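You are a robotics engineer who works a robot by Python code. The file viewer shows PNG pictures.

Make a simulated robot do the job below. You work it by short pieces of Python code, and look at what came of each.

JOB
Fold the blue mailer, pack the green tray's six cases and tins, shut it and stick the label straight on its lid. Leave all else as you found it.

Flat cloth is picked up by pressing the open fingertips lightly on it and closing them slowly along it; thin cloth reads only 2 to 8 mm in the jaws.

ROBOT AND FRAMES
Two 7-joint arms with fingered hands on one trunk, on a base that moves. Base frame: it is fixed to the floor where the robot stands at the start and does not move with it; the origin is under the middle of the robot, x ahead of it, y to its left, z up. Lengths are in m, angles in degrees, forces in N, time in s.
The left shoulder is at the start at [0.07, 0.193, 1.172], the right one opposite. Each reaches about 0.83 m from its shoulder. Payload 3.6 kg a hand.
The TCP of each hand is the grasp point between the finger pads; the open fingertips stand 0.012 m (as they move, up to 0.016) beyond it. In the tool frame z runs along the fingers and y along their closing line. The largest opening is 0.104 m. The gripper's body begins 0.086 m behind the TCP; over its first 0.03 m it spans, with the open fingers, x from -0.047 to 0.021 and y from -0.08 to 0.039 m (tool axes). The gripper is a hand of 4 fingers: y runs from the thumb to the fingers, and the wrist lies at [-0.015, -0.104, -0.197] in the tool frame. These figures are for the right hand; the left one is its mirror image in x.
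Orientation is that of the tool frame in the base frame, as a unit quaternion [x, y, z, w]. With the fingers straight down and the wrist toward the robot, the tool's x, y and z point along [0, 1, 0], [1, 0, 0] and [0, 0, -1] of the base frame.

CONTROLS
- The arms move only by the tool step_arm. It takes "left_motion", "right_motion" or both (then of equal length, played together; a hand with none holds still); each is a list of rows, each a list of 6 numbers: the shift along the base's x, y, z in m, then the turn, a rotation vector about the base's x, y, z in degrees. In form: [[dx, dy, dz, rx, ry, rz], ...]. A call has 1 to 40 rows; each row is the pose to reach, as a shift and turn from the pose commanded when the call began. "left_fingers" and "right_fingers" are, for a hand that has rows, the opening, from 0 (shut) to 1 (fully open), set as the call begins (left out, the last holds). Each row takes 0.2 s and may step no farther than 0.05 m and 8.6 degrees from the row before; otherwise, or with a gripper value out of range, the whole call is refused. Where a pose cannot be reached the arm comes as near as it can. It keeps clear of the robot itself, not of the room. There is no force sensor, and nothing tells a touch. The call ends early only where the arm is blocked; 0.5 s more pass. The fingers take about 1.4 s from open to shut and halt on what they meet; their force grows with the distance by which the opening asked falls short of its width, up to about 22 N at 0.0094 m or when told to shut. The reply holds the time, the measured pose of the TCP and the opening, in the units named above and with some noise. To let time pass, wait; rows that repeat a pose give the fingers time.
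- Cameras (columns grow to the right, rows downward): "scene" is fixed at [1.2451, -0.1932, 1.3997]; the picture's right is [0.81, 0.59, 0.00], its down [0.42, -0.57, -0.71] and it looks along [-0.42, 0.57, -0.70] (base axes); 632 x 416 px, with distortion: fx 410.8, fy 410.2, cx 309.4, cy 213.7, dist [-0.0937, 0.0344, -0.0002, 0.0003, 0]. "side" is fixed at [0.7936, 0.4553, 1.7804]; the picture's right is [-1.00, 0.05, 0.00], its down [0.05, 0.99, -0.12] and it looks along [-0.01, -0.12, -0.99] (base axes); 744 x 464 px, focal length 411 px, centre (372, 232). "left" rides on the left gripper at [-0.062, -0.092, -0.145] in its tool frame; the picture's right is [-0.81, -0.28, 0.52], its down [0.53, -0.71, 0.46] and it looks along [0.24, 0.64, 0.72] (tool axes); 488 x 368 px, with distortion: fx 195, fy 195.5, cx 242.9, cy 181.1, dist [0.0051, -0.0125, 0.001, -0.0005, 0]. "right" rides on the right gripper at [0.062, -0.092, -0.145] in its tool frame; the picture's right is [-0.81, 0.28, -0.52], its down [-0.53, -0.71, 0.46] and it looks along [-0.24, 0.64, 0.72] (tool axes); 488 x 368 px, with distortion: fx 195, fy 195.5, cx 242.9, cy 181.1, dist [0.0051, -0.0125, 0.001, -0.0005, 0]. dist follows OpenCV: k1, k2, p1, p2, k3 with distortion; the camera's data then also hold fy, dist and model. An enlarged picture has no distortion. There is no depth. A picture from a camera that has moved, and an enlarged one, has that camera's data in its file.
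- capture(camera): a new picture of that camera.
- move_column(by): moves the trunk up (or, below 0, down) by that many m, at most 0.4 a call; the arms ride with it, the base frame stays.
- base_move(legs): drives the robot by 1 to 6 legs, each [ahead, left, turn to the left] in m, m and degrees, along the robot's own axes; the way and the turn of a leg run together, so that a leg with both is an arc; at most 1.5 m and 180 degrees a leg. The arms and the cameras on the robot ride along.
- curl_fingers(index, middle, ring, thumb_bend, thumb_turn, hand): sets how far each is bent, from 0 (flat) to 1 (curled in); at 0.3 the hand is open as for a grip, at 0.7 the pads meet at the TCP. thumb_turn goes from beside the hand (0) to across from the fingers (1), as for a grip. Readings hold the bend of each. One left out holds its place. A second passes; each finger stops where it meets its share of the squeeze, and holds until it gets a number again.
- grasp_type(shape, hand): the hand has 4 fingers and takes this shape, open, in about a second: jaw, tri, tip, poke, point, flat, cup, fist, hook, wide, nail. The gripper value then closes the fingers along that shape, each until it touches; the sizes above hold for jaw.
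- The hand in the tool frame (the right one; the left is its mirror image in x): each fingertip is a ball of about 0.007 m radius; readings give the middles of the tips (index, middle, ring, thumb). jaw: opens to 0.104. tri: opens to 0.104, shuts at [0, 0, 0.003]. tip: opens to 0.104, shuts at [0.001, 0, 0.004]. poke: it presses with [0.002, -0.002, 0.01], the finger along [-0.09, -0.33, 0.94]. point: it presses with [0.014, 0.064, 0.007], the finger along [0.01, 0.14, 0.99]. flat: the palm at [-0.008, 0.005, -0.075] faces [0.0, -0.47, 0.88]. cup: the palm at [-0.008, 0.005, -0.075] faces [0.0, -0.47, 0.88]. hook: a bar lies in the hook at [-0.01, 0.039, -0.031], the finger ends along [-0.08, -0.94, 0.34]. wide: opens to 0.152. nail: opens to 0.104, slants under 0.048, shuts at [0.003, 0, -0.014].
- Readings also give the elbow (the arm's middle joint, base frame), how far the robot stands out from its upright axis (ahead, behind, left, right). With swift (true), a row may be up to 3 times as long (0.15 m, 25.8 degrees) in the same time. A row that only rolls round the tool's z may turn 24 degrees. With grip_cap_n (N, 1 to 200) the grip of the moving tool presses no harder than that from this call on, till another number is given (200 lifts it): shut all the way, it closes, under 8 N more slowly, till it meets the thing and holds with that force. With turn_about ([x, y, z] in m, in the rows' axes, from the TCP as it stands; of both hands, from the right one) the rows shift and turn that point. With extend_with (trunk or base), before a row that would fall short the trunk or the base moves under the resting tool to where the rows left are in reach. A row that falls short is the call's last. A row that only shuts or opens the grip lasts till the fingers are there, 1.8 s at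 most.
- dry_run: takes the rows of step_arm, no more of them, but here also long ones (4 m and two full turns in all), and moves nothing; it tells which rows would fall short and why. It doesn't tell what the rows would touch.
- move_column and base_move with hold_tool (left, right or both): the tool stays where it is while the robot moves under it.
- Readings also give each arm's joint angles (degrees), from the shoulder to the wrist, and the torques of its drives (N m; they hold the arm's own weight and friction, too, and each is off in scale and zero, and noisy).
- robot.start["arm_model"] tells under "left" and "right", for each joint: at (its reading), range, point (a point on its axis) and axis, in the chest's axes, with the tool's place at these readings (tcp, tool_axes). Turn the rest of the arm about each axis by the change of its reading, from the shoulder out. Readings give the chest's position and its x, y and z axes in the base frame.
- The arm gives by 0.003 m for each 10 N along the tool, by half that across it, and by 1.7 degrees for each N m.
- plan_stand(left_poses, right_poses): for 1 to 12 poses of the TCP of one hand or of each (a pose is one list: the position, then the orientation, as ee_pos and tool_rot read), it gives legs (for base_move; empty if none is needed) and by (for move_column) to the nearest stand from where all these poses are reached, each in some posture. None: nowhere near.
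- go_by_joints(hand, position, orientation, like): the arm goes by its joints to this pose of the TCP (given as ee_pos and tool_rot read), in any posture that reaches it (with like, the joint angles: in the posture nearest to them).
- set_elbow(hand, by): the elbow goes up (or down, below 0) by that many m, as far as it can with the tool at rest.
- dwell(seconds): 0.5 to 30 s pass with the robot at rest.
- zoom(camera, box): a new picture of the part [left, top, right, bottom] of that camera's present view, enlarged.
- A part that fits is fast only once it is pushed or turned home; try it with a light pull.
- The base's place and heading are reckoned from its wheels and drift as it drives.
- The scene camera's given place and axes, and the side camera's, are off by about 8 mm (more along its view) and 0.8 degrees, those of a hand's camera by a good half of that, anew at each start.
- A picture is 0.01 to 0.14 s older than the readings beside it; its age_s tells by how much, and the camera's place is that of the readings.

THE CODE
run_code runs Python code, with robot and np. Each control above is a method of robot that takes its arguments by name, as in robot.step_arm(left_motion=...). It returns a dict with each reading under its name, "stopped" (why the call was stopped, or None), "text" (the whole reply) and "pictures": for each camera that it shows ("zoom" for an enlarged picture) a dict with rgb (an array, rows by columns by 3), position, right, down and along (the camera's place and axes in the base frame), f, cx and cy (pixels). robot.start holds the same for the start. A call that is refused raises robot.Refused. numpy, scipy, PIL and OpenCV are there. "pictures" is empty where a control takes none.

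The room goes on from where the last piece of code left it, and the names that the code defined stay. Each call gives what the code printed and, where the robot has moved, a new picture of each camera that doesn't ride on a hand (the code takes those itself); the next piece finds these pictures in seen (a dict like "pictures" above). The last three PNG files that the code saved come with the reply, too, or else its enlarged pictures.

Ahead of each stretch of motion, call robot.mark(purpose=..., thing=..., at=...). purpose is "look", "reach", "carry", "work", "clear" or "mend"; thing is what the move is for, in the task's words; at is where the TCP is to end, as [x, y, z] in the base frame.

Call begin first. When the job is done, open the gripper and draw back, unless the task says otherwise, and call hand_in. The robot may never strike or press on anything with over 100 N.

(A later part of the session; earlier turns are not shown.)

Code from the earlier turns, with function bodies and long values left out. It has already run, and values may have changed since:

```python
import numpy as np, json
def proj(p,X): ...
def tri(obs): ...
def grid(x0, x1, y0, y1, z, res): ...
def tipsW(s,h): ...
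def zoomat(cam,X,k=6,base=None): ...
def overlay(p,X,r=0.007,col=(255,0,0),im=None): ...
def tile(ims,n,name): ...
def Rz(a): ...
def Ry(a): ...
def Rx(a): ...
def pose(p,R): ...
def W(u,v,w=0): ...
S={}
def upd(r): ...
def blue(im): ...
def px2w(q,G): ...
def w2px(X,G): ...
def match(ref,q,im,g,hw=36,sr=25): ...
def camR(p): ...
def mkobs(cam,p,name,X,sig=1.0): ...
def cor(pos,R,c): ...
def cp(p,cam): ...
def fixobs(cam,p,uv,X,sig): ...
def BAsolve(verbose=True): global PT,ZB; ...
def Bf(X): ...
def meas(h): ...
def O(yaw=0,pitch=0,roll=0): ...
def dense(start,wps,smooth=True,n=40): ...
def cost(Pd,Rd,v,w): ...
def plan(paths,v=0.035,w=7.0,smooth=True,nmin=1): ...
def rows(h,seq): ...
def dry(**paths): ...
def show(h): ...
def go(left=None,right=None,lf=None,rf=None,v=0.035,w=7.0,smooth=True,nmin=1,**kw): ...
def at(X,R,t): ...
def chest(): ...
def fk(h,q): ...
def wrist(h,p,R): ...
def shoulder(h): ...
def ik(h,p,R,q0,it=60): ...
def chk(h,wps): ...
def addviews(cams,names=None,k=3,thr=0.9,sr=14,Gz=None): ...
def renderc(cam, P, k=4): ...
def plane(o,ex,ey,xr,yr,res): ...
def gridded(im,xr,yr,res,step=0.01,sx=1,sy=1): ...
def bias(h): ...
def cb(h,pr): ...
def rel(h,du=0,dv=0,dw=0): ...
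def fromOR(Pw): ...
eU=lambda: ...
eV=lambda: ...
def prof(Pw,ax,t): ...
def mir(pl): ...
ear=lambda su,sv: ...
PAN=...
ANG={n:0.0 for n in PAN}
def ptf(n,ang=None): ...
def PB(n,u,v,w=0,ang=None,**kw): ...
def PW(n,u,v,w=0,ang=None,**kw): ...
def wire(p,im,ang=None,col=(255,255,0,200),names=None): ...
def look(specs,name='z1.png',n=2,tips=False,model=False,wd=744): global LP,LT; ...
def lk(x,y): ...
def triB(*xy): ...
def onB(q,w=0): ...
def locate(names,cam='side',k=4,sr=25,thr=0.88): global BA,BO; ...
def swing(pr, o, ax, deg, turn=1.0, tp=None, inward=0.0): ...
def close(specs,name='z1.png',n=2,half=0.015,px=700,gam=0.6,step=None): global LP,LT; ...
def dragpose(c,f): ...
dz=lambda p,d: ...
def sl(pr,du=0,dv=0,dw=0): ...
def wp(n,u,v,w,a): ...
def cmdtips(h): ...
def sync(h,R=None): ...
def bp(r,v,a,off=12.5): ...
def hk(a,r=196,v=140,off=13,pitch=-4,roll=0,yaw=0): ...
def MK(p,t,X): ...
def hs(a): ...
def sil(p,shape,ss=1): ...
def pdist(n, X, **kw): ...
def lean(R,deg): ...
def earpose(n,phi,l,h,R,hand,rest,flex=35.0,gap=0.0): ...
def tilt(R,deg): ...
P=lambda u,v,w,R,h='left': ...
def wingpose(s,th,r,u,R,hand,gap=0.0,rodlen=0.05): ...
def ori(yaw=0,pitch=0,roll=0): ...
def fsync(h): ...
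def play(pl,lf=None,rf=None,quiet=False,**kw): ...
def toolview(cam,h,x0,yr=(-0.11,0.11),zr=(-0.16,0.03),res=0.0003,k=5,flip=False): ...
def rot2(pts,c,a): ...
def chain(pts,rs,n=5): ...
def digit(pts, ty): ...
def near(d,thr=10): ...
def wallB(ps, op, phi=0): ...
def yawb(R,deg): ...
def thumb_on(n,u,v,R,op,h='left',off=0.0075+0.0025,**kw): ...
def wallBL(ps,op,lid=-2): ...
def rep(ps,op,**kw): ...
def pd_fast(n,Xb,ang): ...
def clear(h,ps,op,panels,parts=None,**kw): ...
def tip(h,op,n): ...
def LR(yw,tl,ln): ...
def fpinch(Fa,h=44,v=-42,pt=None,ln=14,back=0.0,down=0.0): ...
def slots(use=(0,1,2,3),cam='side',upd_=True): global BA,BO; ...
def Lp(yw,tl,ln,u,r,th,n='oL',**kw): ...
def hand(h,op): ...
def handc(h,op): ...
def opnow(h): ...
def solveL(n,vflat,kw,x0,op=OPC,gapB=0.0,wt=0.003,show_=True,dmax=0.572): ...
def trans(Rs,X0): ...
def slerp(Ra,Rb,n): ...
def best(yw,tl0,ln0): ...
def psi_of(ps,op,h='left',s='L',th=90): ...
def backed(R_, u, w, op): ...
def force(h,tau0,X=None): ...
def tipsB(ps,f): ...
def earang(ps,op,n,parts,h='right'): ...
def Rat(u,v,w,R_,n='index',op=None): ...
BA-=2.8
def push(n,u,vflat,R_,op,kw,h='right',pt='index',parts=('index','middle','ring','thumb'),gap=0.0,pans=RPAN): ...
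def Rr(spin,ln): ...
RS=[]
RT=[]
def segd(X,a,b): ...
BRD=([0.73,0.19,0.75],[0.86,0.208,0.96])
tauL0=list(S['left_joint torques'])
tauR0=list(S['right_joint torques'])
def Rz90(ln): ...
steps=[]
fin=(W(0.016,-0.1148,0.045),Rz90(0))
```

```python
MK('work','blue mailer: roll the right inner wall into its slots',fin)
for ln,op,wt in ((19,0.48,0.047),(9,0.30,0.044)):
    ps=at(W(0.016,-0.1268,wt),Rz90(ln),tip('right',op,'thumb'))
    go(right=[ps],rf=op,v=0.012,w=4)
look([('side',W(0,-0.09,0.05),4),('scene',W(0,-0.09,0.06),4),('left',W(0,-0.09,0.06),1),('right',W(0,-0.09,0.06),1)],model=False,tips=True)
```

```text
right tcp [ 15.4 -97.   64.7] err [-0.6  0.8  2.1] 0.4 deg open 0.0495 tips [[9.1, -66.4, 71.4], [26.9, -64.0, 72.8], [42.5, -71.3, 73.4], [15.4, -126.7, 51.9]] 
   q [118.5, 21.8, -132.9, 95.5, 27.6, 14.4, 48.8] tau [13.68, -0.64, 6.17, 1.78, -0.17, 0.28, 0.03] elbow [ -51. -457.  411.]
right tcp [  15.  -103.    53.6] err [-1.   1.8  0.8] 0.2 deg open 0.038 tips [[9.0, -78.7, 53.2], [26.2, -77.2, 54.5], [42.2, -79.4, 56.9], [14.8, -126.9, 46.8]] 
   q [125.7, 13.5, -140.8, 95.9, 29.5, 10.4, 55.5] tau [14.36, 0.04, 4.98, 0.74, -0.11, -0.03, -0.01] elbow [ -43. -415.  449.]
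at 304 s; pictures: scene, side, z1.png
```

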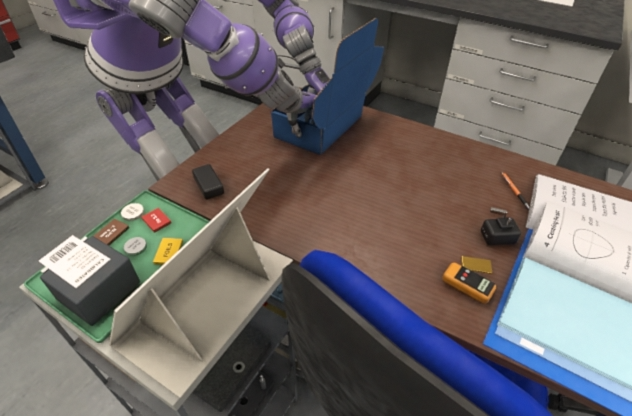

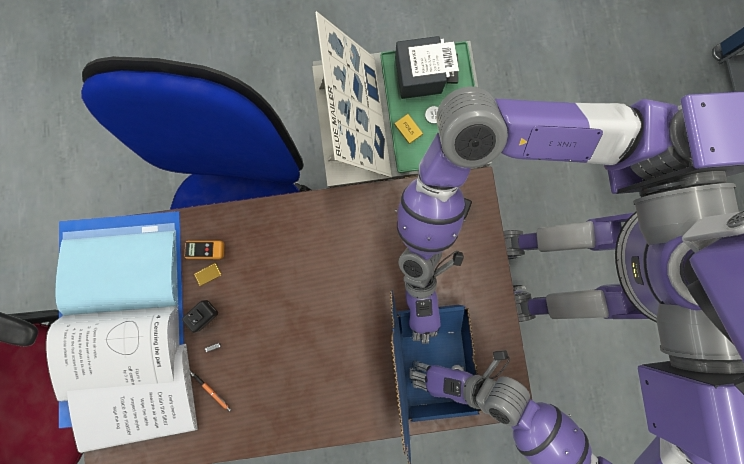

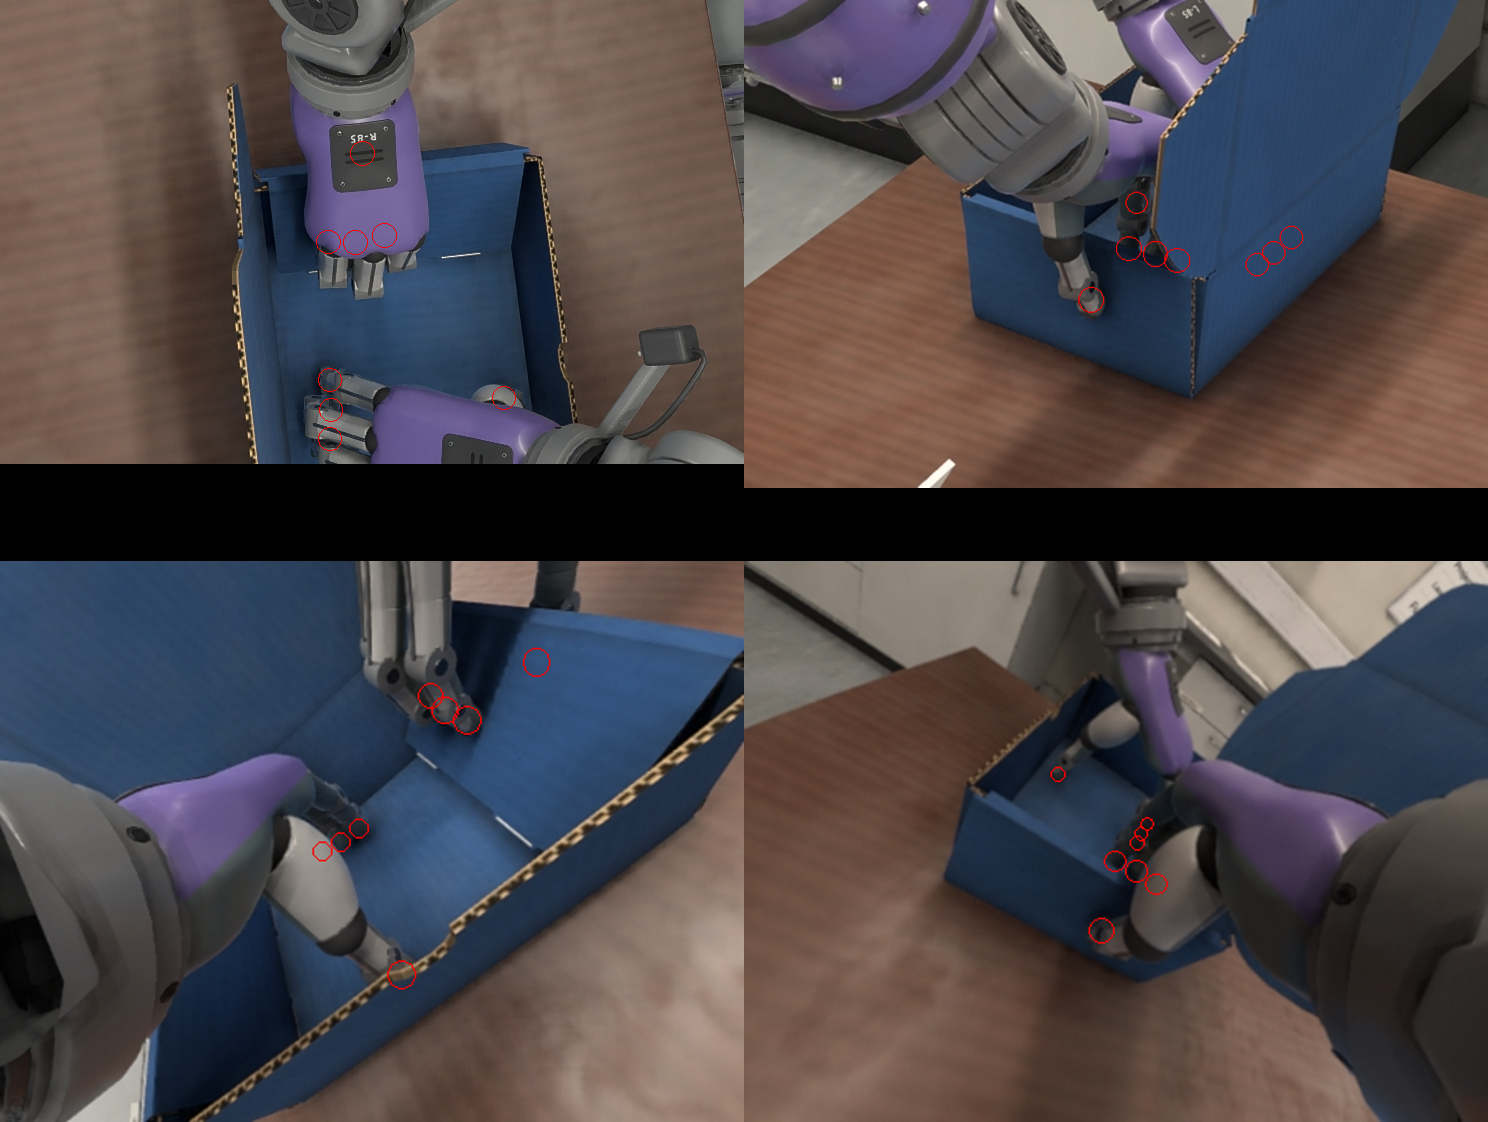

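```python
go(right=[fin],rf=0.0,v=0.003,w=2)
print(S['right_opening'])
look([('side',W(0,-0.09,0.03),5),('scene',W(0,-0.09,0.06),4),('left',W(0,-0.1,0.02),2),('right',W(0,-0.09,0.06),1)],model=False,tips=False)
```

```text
right tcp [  15.6 -111.9   46.4] err [-0.4  2.9  1.4] 0.3 deg open 0.0219 tips [[9.5, -95.5, 42.2], [27.0, -95.6, 43.5], [42.0, -93.7, 47.7], [15.2, -126.1, 45.7]] 
   q [130.8, 5.8, -146.5, 95.5, 21.5, 8.8, 71.1] tau [13.83, 1.76, 3.62, -0.66, -0.43, -0.46, -0.06] elbow [ -41. -377.  473.]
0.0219
at 305 s; pictures: scene, side, z1.png
```

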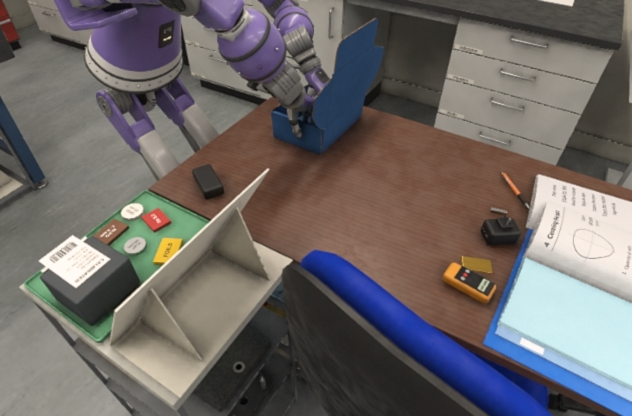

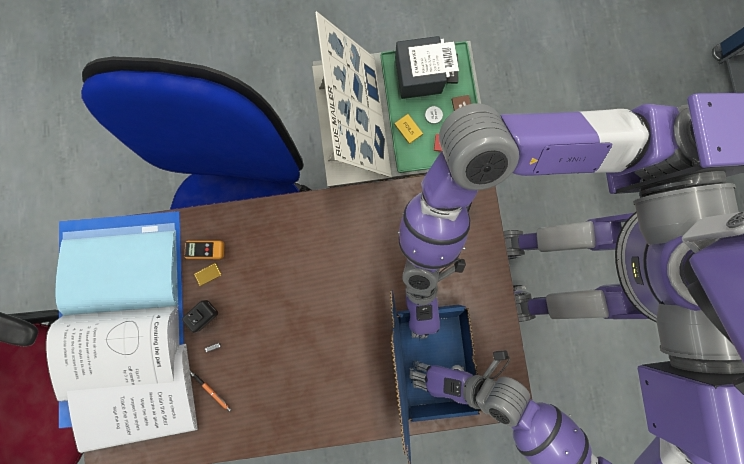

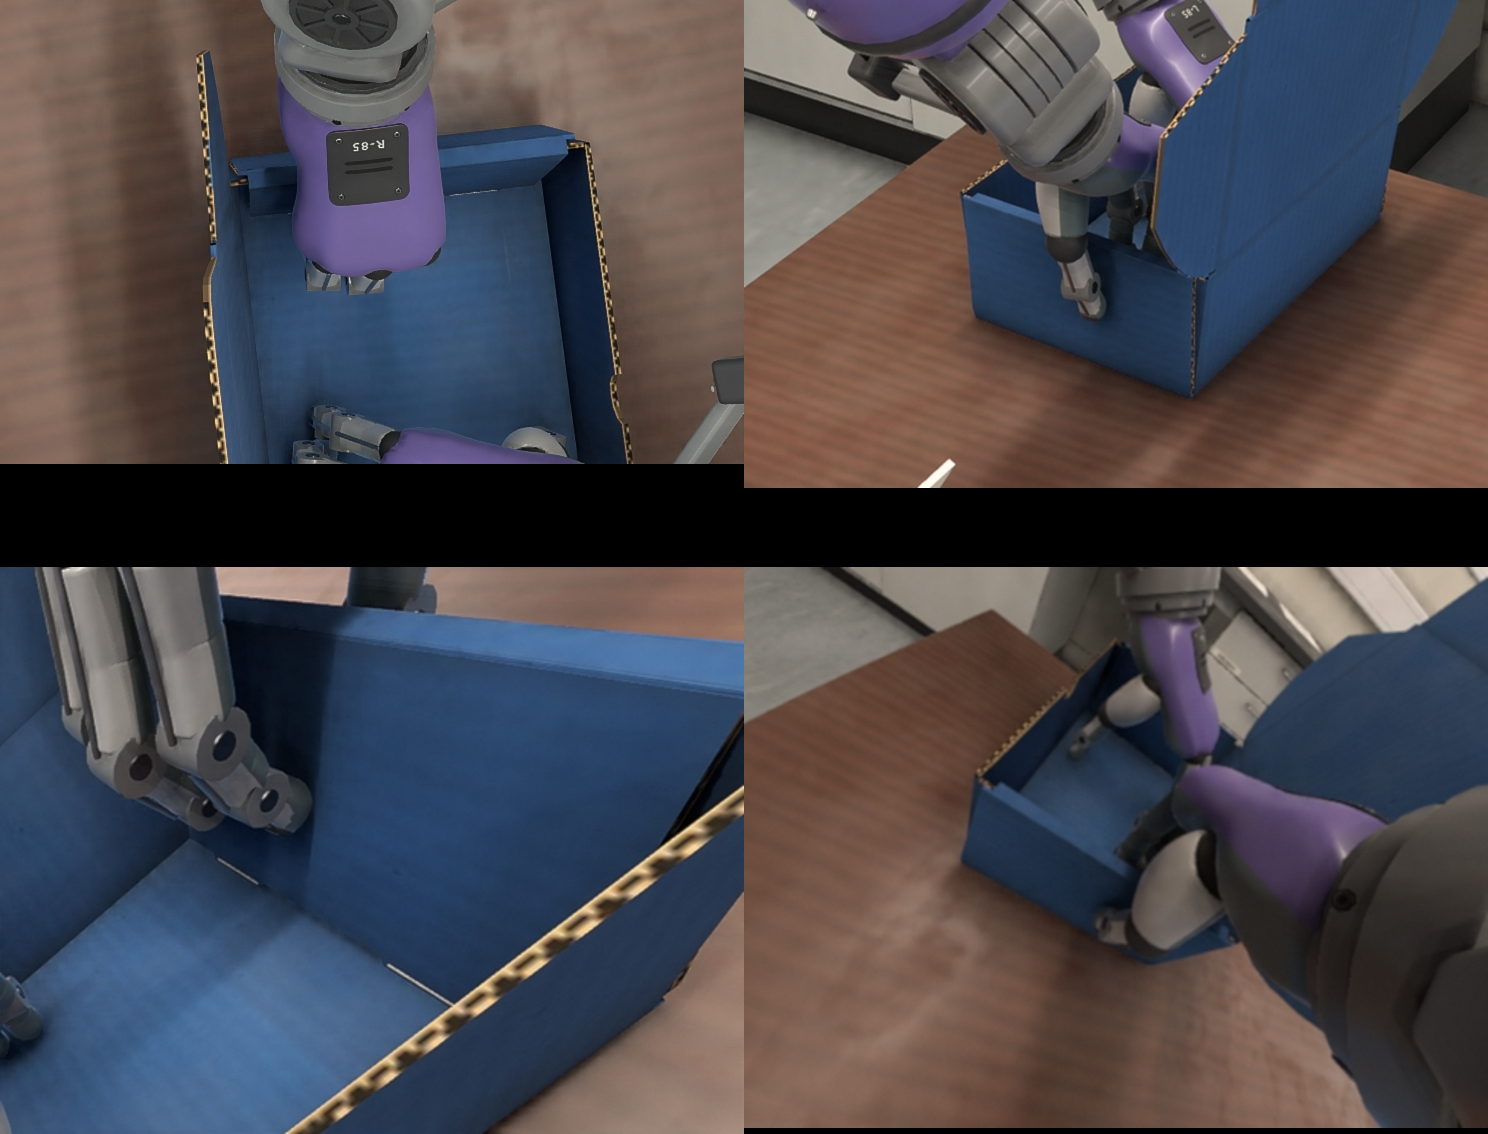

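```python
upd(robot.dwell(seconds=2.0)); show('right')
look([('side',W(0,-0.10,0.03),6),('left',W(0,-0.1,0.01),2.5)],model=False,tips=False)
```

```text
right tcp [  15.2 -114.2   45.3] err [-0.8  0.6  0.3] 0.4 deg open 0.0147 tips [[7.8, -105.6, 43.2], [26.2, -104.3, 43.7], [42.9, -102.1, 45.8], [14.6, -124.4, 43.7]] 
   q [130.8, 5.9, -146.6, 95.6, 21.5, 8.6, 70.9] tau [13.93, 0.45, 6.21, 0.41, -0.12, 0.28, -0.09] elbow [ -41. -376.  475.]
at 307 s; pictures: scene, side, z1.png
```

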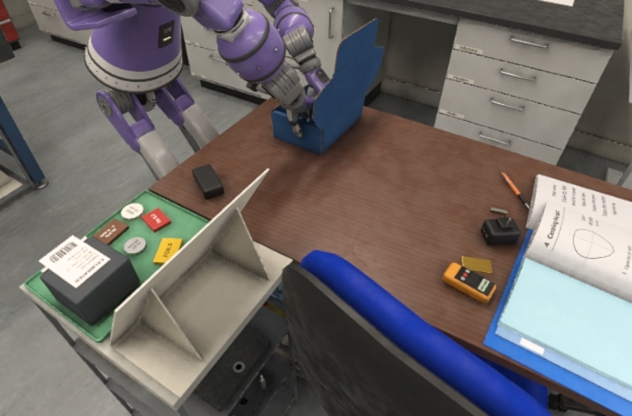

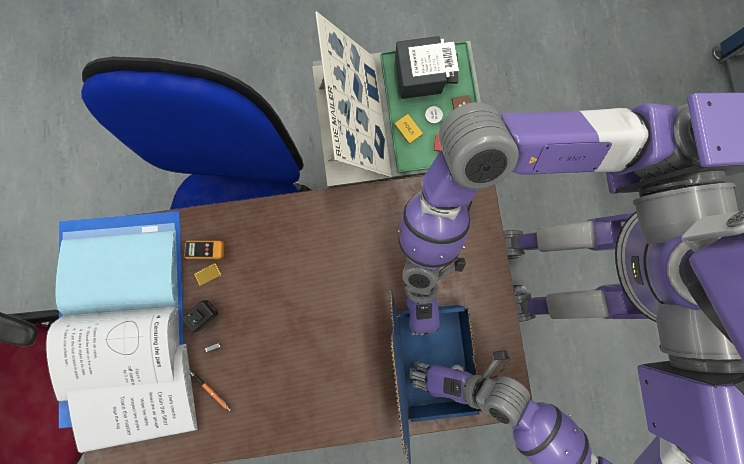

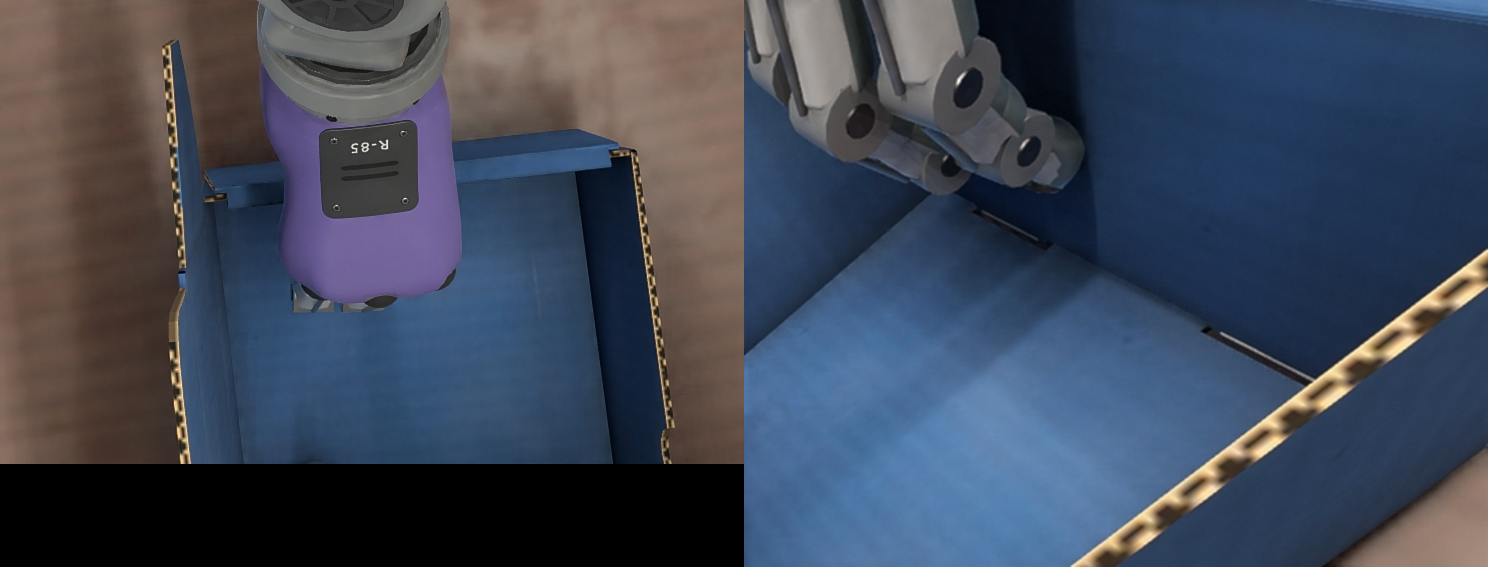

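```python
tauR1=list(S['right_joint torques'])
pr=(W(0.016,-0.1148,0.039),Rz90(0)); MK('work','blue mailer: press the right wall home',pr)
go(right=[pr],v=0.003); print(force('right',tauR1))
ANG.update(oR=90,sR=90,iR=90,eFR=90,eBR=90)
look([('side',W(0,-0.10,0.03),6),('left',W(0,-0.1,0.01),2.5),('right',W(0,0.1,0.01),4),('scene',W(0,-0.1,0.04),5)],model=False,tips=False)
```

```text
right tcp [  14.8 -114.6   43.7] err [-1.2  0.2  4.7] 0.5 deg open 0.013 tips [[10.1, -105.5, 41.0], [25.3, -104.9, 41.4], [42.5, -102.5, 44.3], [15.8, -124.2, 42.6]] 
   q [130.3, 6.1, -146.5, 95.3, 21.4, 8.7, 70.7] tau [10.56, -0.37, 3.65, 0.58, -0.35, -0.61, -0.15] elbow [ -40. -376.  473.]
[  1.7   1.6 -11.6]
at 308 s; pictures: scene, side, z1.png
```

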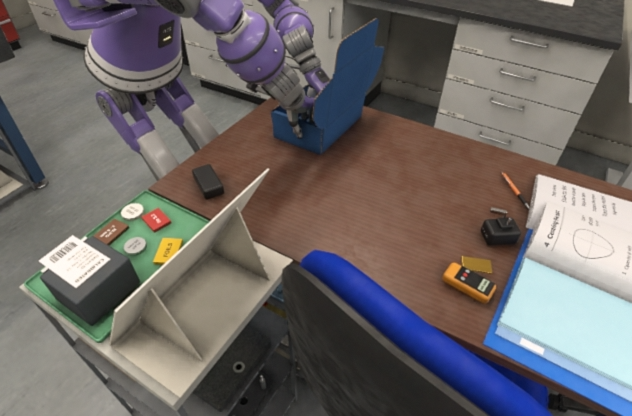

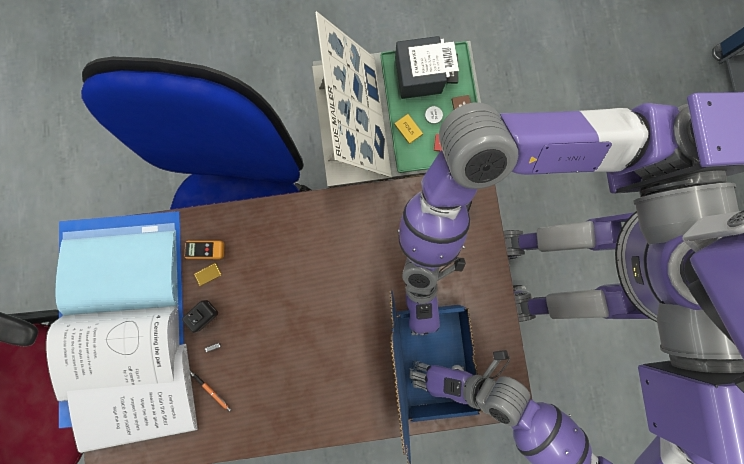

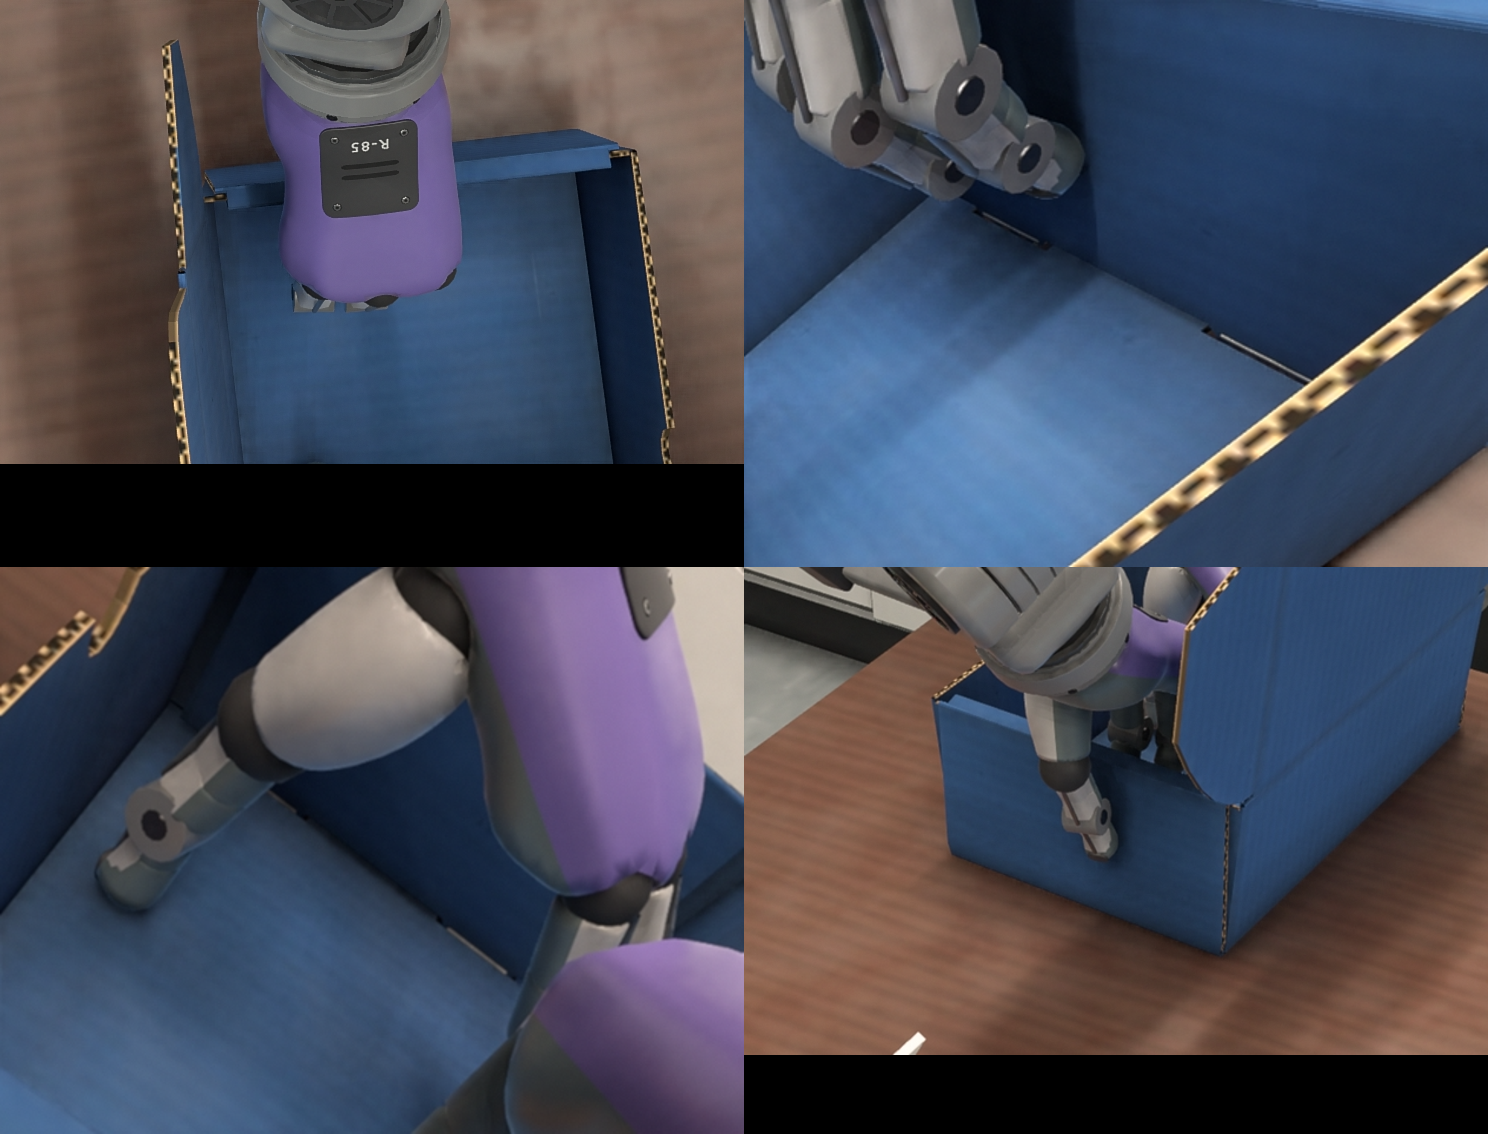

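```python
for k in ('B','lid','T','dR','dL','iR'): print(k,PAN[k])
look([('scene',W(0.085,-0.12,0.16),4),('scene',W(0.085,0.05,0.24),4),('side',W(0.085,-0.12,0.2),4),('side',W(0.085,0.12,0.2),4)],model=True)
```

```text
B ('base', (76.2, 0), (0, -1), [(76.2, 114.8), (157.5, 114.8), (157.5, -114.8), (76.2, -114.8)])
lid ('B', (157.5, 0), (0, -1), [(157.5, 106.8), (306.8, 106.8), (306.8, -106.8), (157.5, -106.8)])
T ('lid', (306.8, 0), (0, -1), [(306.8, 102), (359, 102), (368, 100.5), (375, 96), (379.5, 89), (381.3, 80), (381.3, -80), (379.5, -89), (375, -96), (368, -100.5), (359, -102), (306.8, -102)])
dR ('lid', (0, -106.8), (-1, 0), [(160, -106.8), (162, -120), (167, -130), (176, -142), (188, -155), (204, -167), (223, -178.5), (274.5, -178.5), (299.5, -106.8)])
dL ('lid', (0, 106.8), (1, 0), [(160, 106.8), (162, 120), (167, 130), (176, 142), (188, 155), (204, 167), (223, 178.5), (274.5, 178.5), (299.5, 106.8)])
iR ('sR', (0, -205.6), (-1, 0), [(73.3, -205.6), (70.3, -284.3), (55, -284.3), (52, -287.3), (29, -287.3), (26, -284.3), (-26, -284.3), (-29, -287.3), (-52, -287.3), (-55, -284.3), (-70.3, -284.3), (-73.3, -205.6)])
at 308 s; pictures: z1.png
```

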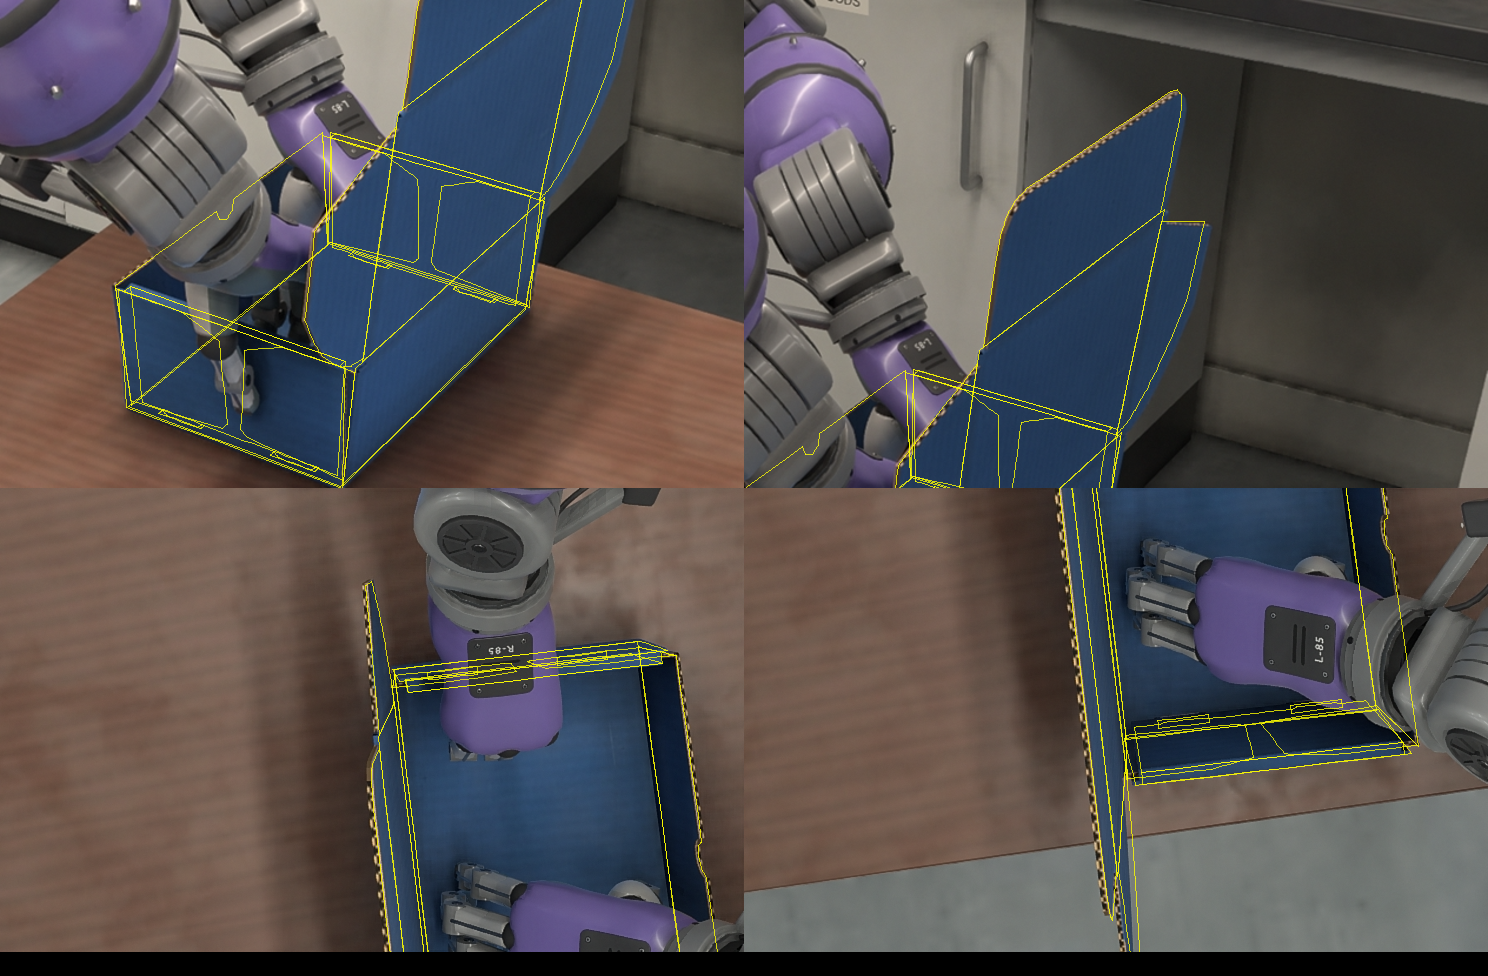

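```python
ALLP=[k for k in PAN if k not in('base',)]
def dustpose(h,psi,r,op,R_,a=62,lid=None,extra=0.0):
    n='dR' if h=='right' else 'dL'; s=-1 if h=='right' else 1; kw={n:psi}
    if lid is not None: kw['lid']=lid
    for off in np.arange(40,5,-0.25):
        ps=at(PW(n,157.5+a,s*(106.8+r),-2.5-off,**kw),R_,tip(h,op,'thumb')); d=clear(h,ps,op,[n],None,**kw); k=min(d,key=d.get)
        if d[k]<extra: break
    return ps,k,off,kw
RD=lean(O(0,0),65); OPD=0.45
DR=[]
for psi,r,ex in ((0,58,6),(25,55,0),(50,52,0),(75,48,0),(100,45,0)):
    ps,k,off,kw=dustpose('right',psi,r,OPD,RD,extra=ex); DR.append(ps)
    print(psi,(Bf(ps[0])*1000).round(1),k,off,near(clear('right',ps,OPD,ALLP+['desk'],**kw),12))
for psi,r,op in ((115,43,0.40),(130,41,0.33),(143,39,0.26),(153,38,0.2)):
    ps,k,off,kw=dustpose('right',psi,r,op,RD)
    print(psi,op,(Bf(ps[0])*1000).round(1),k,off,near(clear('right',ps,op,ALLP+['desk'],**kw),12))
AP=[(W(0.014,-0.118,0.100),lean(O(86,0),3)),(W(0.022,-0.175,0.130),lean(O(55,0),25)),(W(0.07,-0.222,0.140),lean(O(18,0),52)),(Bf(DR[0][0])*0+W(Bf(DR[0][0])[0],-0.208,0.143),RD),DR[0]]
pl=plan({'right':AP},0.03,7,True,1)['right']
for ps in pl:
    wr=wrist('right',*ps)
    print((Bf(ps[0])*1000).round(),near(clear('right',ps,OPD,ALLP+['desk']),14),'board %.3f'%min(np.linalg.norm(np.linspace(BRD[0],BRD[1],20)-wr,axis=1)))
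chk('right',AP+DR[1:])
```

```text
0 [ 138.5 -169.6  141.9] ('thumb', 'dR') 18.0 {'thumb/dR': 5.9}
25 [ 104.2 -165.2  145.5] ('thumb', 'dR') 7.5 {'thumb/dR': -0.0}
50 [  85.3 -151.9  147.5] ('thumb', 'dR') 7.5 {'thumb/dR': -0.0}
75 [  75.4 -132.4  148.5] ('thumb', 'dR') 7.25 {'thumb/dR': -0.3}
100 [  73.7 -112.3  148.7] ('thumb', 'dR') 7.25 {'index/lid': 6.3, 'middle/lid': 8.3, 'index/dR': 6.9, 'middle/dR': 8.4, 'thumb/dR': -0.3}
115 0.4 [  63.9 -123.8  149.5] ('index', 'dR') 32.0 {'index/lid': 0.1, 'middle/lid': 7.4, 'index/dR': -0.0, 'middle/dR': 7.3}
130 0.33 [  55.3 -117.   150. ] ('index', 'dR') 40.0 {'index/lid': 0.8, 'middle/lid': 3.8, 'index/dR': -0.9, 'middle/dR': 3.6}
143 0.26 [  53.1 -105.2  149.7] ('index', 'dR') 40.0 {'index/lid': -1.0, 'middle/lid': 1.0, 'ring/lid': 6.6, 'index/dR': -2.4, 'middle/dR': 0.8, 'ring/dR': 6.4}
153 0.2 [ 52.4 -96.1 149.4] ('index', 'dR') 40.0 {'index/lid': -0.7, 'middle/lid': -0.1, 'ring/lid': 3.7, 'index/dR': -2.9, 'middle/dR': -1.1, 'ring/dR': 3.4}
[  15. -115.   68.] {} board 0.278
[  14. -117.   97.] {} board 0.280
[  14. -122.  108.] {} board 0.271
[  15. -131.  115.] {} board 0.258
[  16. -144.  120.] {} board 0.246
[  18. -157.  125.] {} board 0.235
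[  20. -168.  128.] {} board 0.227
[  23. -178.  131.] {'ring/dR': 11.4} board 0.222
[  27. -186.  133.] {'ring/dR': 8.1} board 0.213
[  32. -196.  135.] {'middle/dR': 13.8, 'ring/dR': 11.7} board 0.204
[  38. -204.  136.] {'middle/dR': 13.9} board 0.196
[  46. -212.  137.] {} board 0.189
[  55. -218.  138.] {} board 0.183
[  65. -221.  140.] {} board 0.177
[  81. -222.  141.] {} board 0.167
[ 108. -219.  142.] {} board 0.146
[ 132. -214.  143.] {} board 0.131
[ 139. -199.  143.] {} board 0.135
[ 139. -170.  142.] {'thumb/dR': 5.9} board 0.154
right [  14. -118.  100.] d 0.417 q [ 138.   11. -145.  104.   24.    7.   73.] e 0.0001 elbow [ -53. -404.  513.] wrist [  22. -233.  291.]
right [  22. -175.  130.] d 0.364 q [ 116.   49. -120.  117.   22.   -7.   71.] e 0.0001 elbow [-128. -577.  406.] wrist [ -25. -343.  269.]
right [  70. -222.  140.] d 0.388 q [ 81.  59. -84. 111.  29.  -4.  87.] e 0.0000 elbow [-203. -613.  321.] wrist [ -24. -406.  225.]
right [ 139. -208.  143.] d 0.444 q [ 89.  50. -91.  97.  44.   0.  99.] e 0.0000 elbow [-158. -581.  321.] wrist [  35. -393.  213.]
right [ 139. -170.  142.] d 0.443 q [ 82.  45. -81.  97.  42.  -7.  96.] e 0.0000 elbow [-154. -560.  291.] wrist [  35. -355.  212.]
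right [ 104. -165.  146.] d 0.411 q [ 73.  47. -71. 105.  36. -13.  97.] e 0.0001 elbow [-182. -569.  269.] wrist [   0. -350.  215.]
right [  85. -152.  147.] d 0.395 q [ 67.  46. -67. 109.  31. -18.  98.] e 0.0000 elbow [-194. -565.  253.] wrist [ -19. -337.  217.]
right [  75. -132.  149.] d 0.388 q [ 64.  43. -64. 111.  27. -21.  99.] e 0.0000 elbow [-196. -553.  237.] wrist [ -29. -317.  218.]
right [  74. -112.  149.] d 0.389 q [ 63.  39. -63. 111.  25. -24. 100.] e 0.0000 elbow [-192. -537.  226.] wrist [ -30. -297.  218.]
at 308 s; pictures: none, as the robot has not moved
```

```python
def dustpose(h,psi,r,op,R_,a=62,lid=None,extra=0.0):
    n='dR' if h=='right' else 'dL'; s=-1 if h=='right' else 1; kw={n:psi}
    if lid is not None: kw['lid']=lid
    for off in np.arange(30,5,-0.25):
        ps=at(PW(n,157.5+a,s*(106.8+r),-2.5-off,**kw),R_,tip(h,op,'thumb')); d=clear(h,ps,op,[n],('thumb',),**kw); k=min(d,key=d.get)
        if d[k]<extra: break
    return ps,k,off,kw
for psi,r,op in ((115,43,0.40),(130,41,0.33),(143,39,0.26),(153,38,0.2)):
    ps,k,off,kw=dustpose('right',psi,r,op,RD)
    print(psi,op,(Bf(ps[0])*1000).round(1),k,off,near(clear('right',ps,op,ALLP+['desk'],**kw),12))
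print([j['range'] for j in robot.start['arm_model']['right']['joints']] if 'joints' in robot.start['arm_model']['right'] else robot.start['arm_model']['right'].keys())
AP=[(W(0.014,-0.118,0.100),lean(O(86,0),3)),(W(0.018,-0.175,0.130),lean(O(55,0),25)),(W(0.065,-0.222,0.140),lean(O(18,0),52)),(W(0.134,-0.205,0.142),RD),DR[0]]
pl=plan({'right':AP},0.035,8,True,1)['right']
print(len(pl),robot.dry_run(right_motion=rows('right',pl+DR[1:]))['text'][:300])
MK('clear','blue mailer: let go of the right wall',AP[0])
go(right=[(W(0.016,-0.1148,0.045),Rz90(0))],rf=OPD,nmin=3,quiet=True)
print(S['right_opening'])
look([('left',W(0,-0.1,0.01),2.5),('side',W(0,-0.10,0.03),6)])
```

```text
115 0.4 [  74.2 -101.6  148.4] ('thumb', 'dR') 7.5 {'index/lid': 4.2, 'middle/lid': 5.8, 'ring/lid': 7.6, 'index/dR': 9.8, 'middle/dR': 7.7, 'ring/dR': 7.8, 'thumb/dR': -0.0}
130 0.33 [ 76.2 -91.9 147.8] ('thumb', 'dR') 7.25 {'index/lid': 2.7, 'middle/lid': 4.3, 'ring/lid': 5.7, 'middle/dR': 11.4, 'ring/dR': 7.1, 'thumb/dR': -0.2}
143 0.26 [ 79.2 -85.5 147. ] ('thumb', 'dR') 7.25 {'index/lid': 2.0, 'middle/lid': 3.6, 'ring/lid': 5.0, 'ring/dR': 9.8, 'thumb/dR': -0.2}
153 0.2 [ 81.4 -81.3 146.3] ('thumb', 'dR') 7.25 {'index/lid': 1.2, 'middle/lid': 2.8, 'ring/lid': 4.2, 'ring/dR': 10.3, 'thumb/dR': -0.2}
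dict_keys(['at', 'range', 'point', 'axis', 'slides', 'tcp', 'tool_axes'])
16 every row is in reach
right fingertips at the last pose, as now bent (base frame): [[0.754, 0.556, 0.894], [0.755, 0.55, 0.881], [0.759, 0.54, 0.867], [0.735, 0.551, 0.889]]
0.0364
at 309 s; pictures: scene, side, z1.png
```

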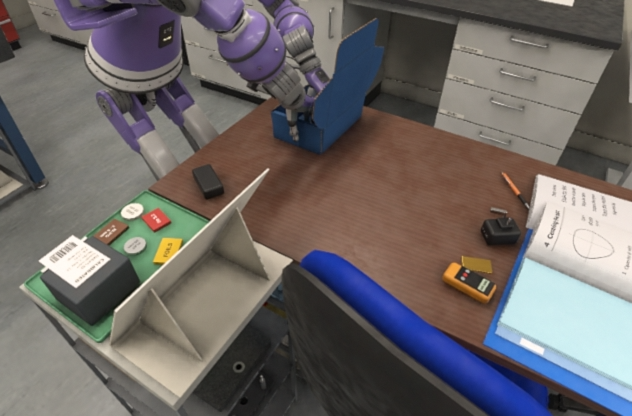

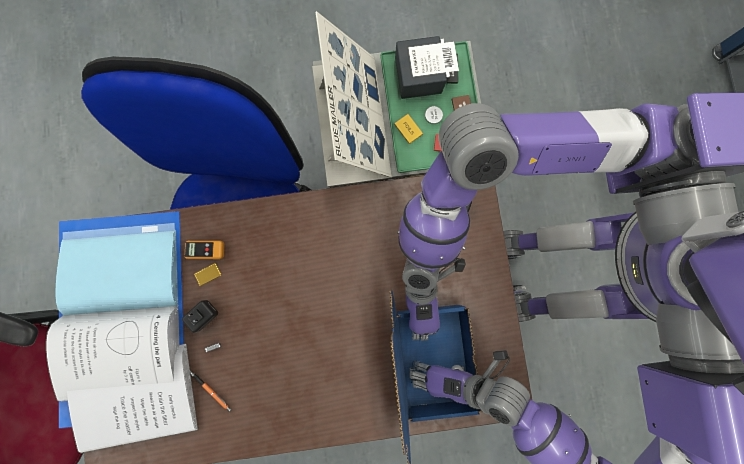

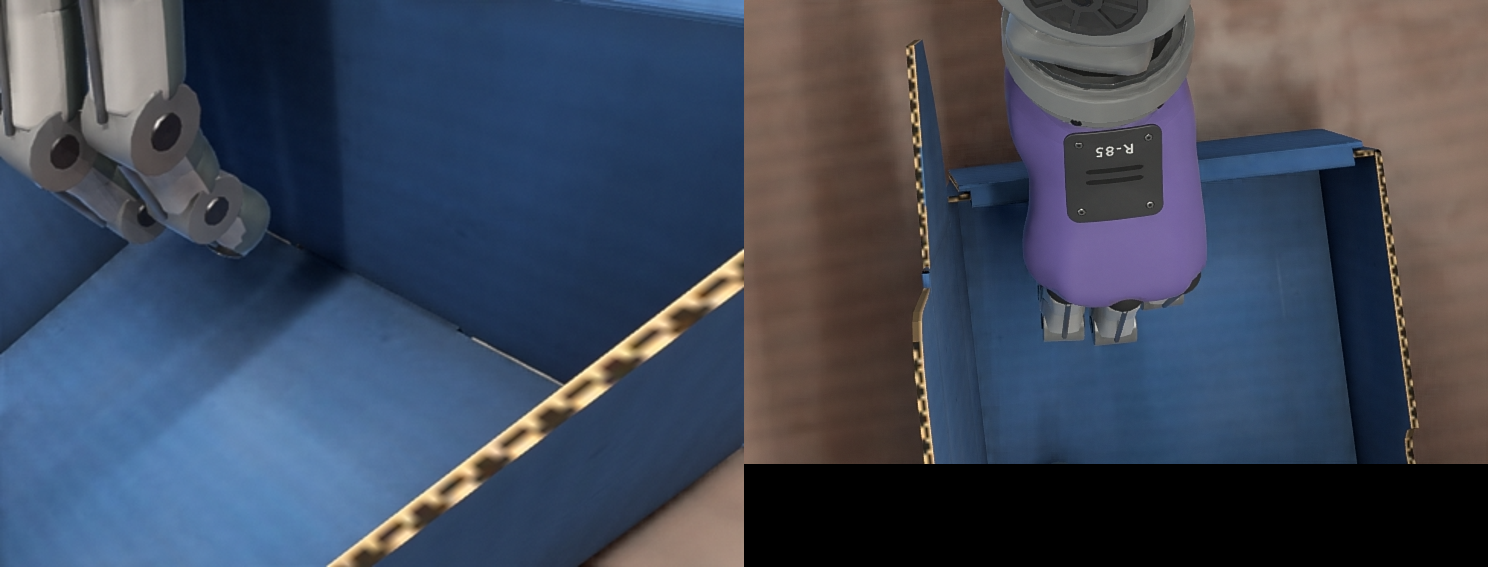

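```python
MK('reach','blue mailer: right dust flap',DR[0])
go(right=AP,v=0.035,w=8,quiet=True)
MK('work','blue mailer: fold the right dust flap',DR[-1])
go(right=DR[1:],v=0.014)
ANG['dR']=100
look([('side',W(0.06,-0.10,0.15),5),('scene',W(0.06,-0.1,0.15),4)],model=True,tips=True)
```

```text
right tcp [  70.7 -112.9  149.1] err [-3.  -0.6  0.4] 0.2 deg open 0.0488 tips [[101.4, -106.3, 153.2], [100.8, -114.0, 137.2], [101.4, -124.3, 124.7], [35.9, -110.6, 148.0]] 
   q [64.4, 40.2, -65.1, 111.1, 22.8, -23.3, 102.6] tau [9.61, 0.38, 6.64, 7.07, -0.4, 1.12, 0.05] elbow [-190. -543.  234.]
at 315 s; pictures: scene, side, z1.png
```

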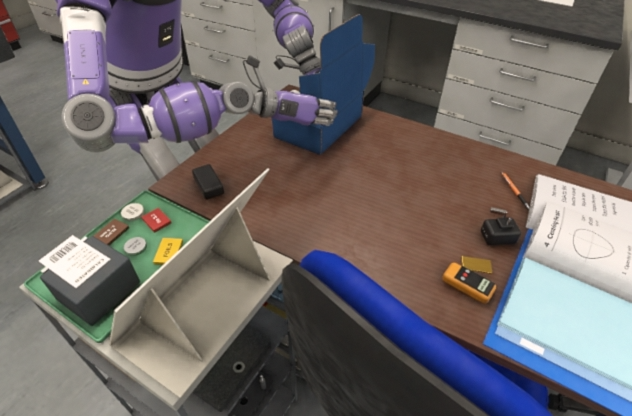

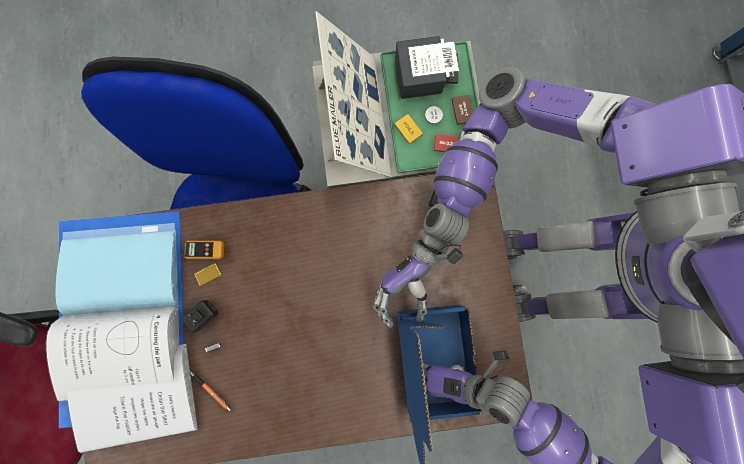

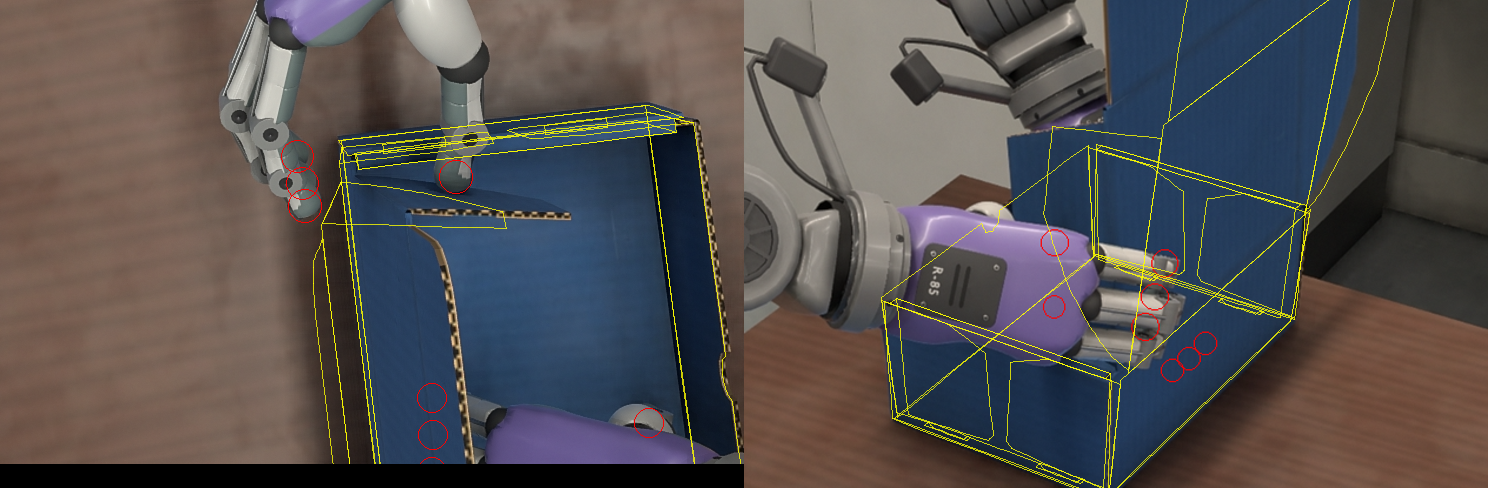

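```python
from scipy.optimize import least_squares
def lkp(x,y):
    n,wd,hh=LT; i=int(y//hh)*n+int(x//wd); p=LP[i]; sc=p['rgb'].shape[1]/wd
    return p,np.array([(x%wd)*sc,(y%hh)*sc])
def fitang(obs,names,apply=False,shift=False):
    x0=[ANG[n] for n in names]+([0,0] if shift else [])
    def f(x):
        kw=dict(zip(names,x)); r=[]
        for (pn,u,v),xy in obs:
            p,uv=lkp(*xy); X=PW(pn,u,v,-1.1,**kw)
            if shift: X=X+Rz(BA)@np.array([x[-2],x[-1],0])/1000
            r+=list((proj(p,X[None])[0]-uv)*((X-p['position'])@p['along'])/p['f']*1000)
        return np.array(r)
    s=least_squares(f,x0); print(dict(zip(list(names)+['du','dv'],s.x.round(1))),'res mm',s.fun.round(1))
    if apply: ANG.update({n:float(v) for n,v in zip(names,s.x)})
fitang([(('dR',274.5,-178.5),(571,216)),(('dR',299.5,-106.8),(408,211)),(('dR',274.5,-178.5),(1008,137)),(('dR',299.5,-106.8),(1106,112))],['lid','dR'],True)
tb=Bf(tipsW(S,'right'))
def inpan(n,Xb,**kw):
    R,t=ptf(n,{**ANG,**kw}); return ((Xb-t)@R*1000).round(1)
print('thumb in flap',inpan('dR',tb[3]),'fingers in lid',inpan('lid',tb[:3]))
look([('side',W(0.06,-0.10,0.15),6),('right',W(0.04,-0.1,0.15),1.5)],model=True,tips=True)
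```

```text
{'lid': np.float64(11.6), 'dR': np.float64(100.6)} res mm [-1.2  0.5  0.1  0.9  1.1  3.7 -0.9  5.5]
thumb in flap [ 231.  -142.   -11.6] fingers in lid [[ 227.4 -106.3  -30.2]
 [ 211.7 -114.   -27.4]
 [ 199.2 -124.3  -26.4]]
at 315 s; pictures: z1.png
```

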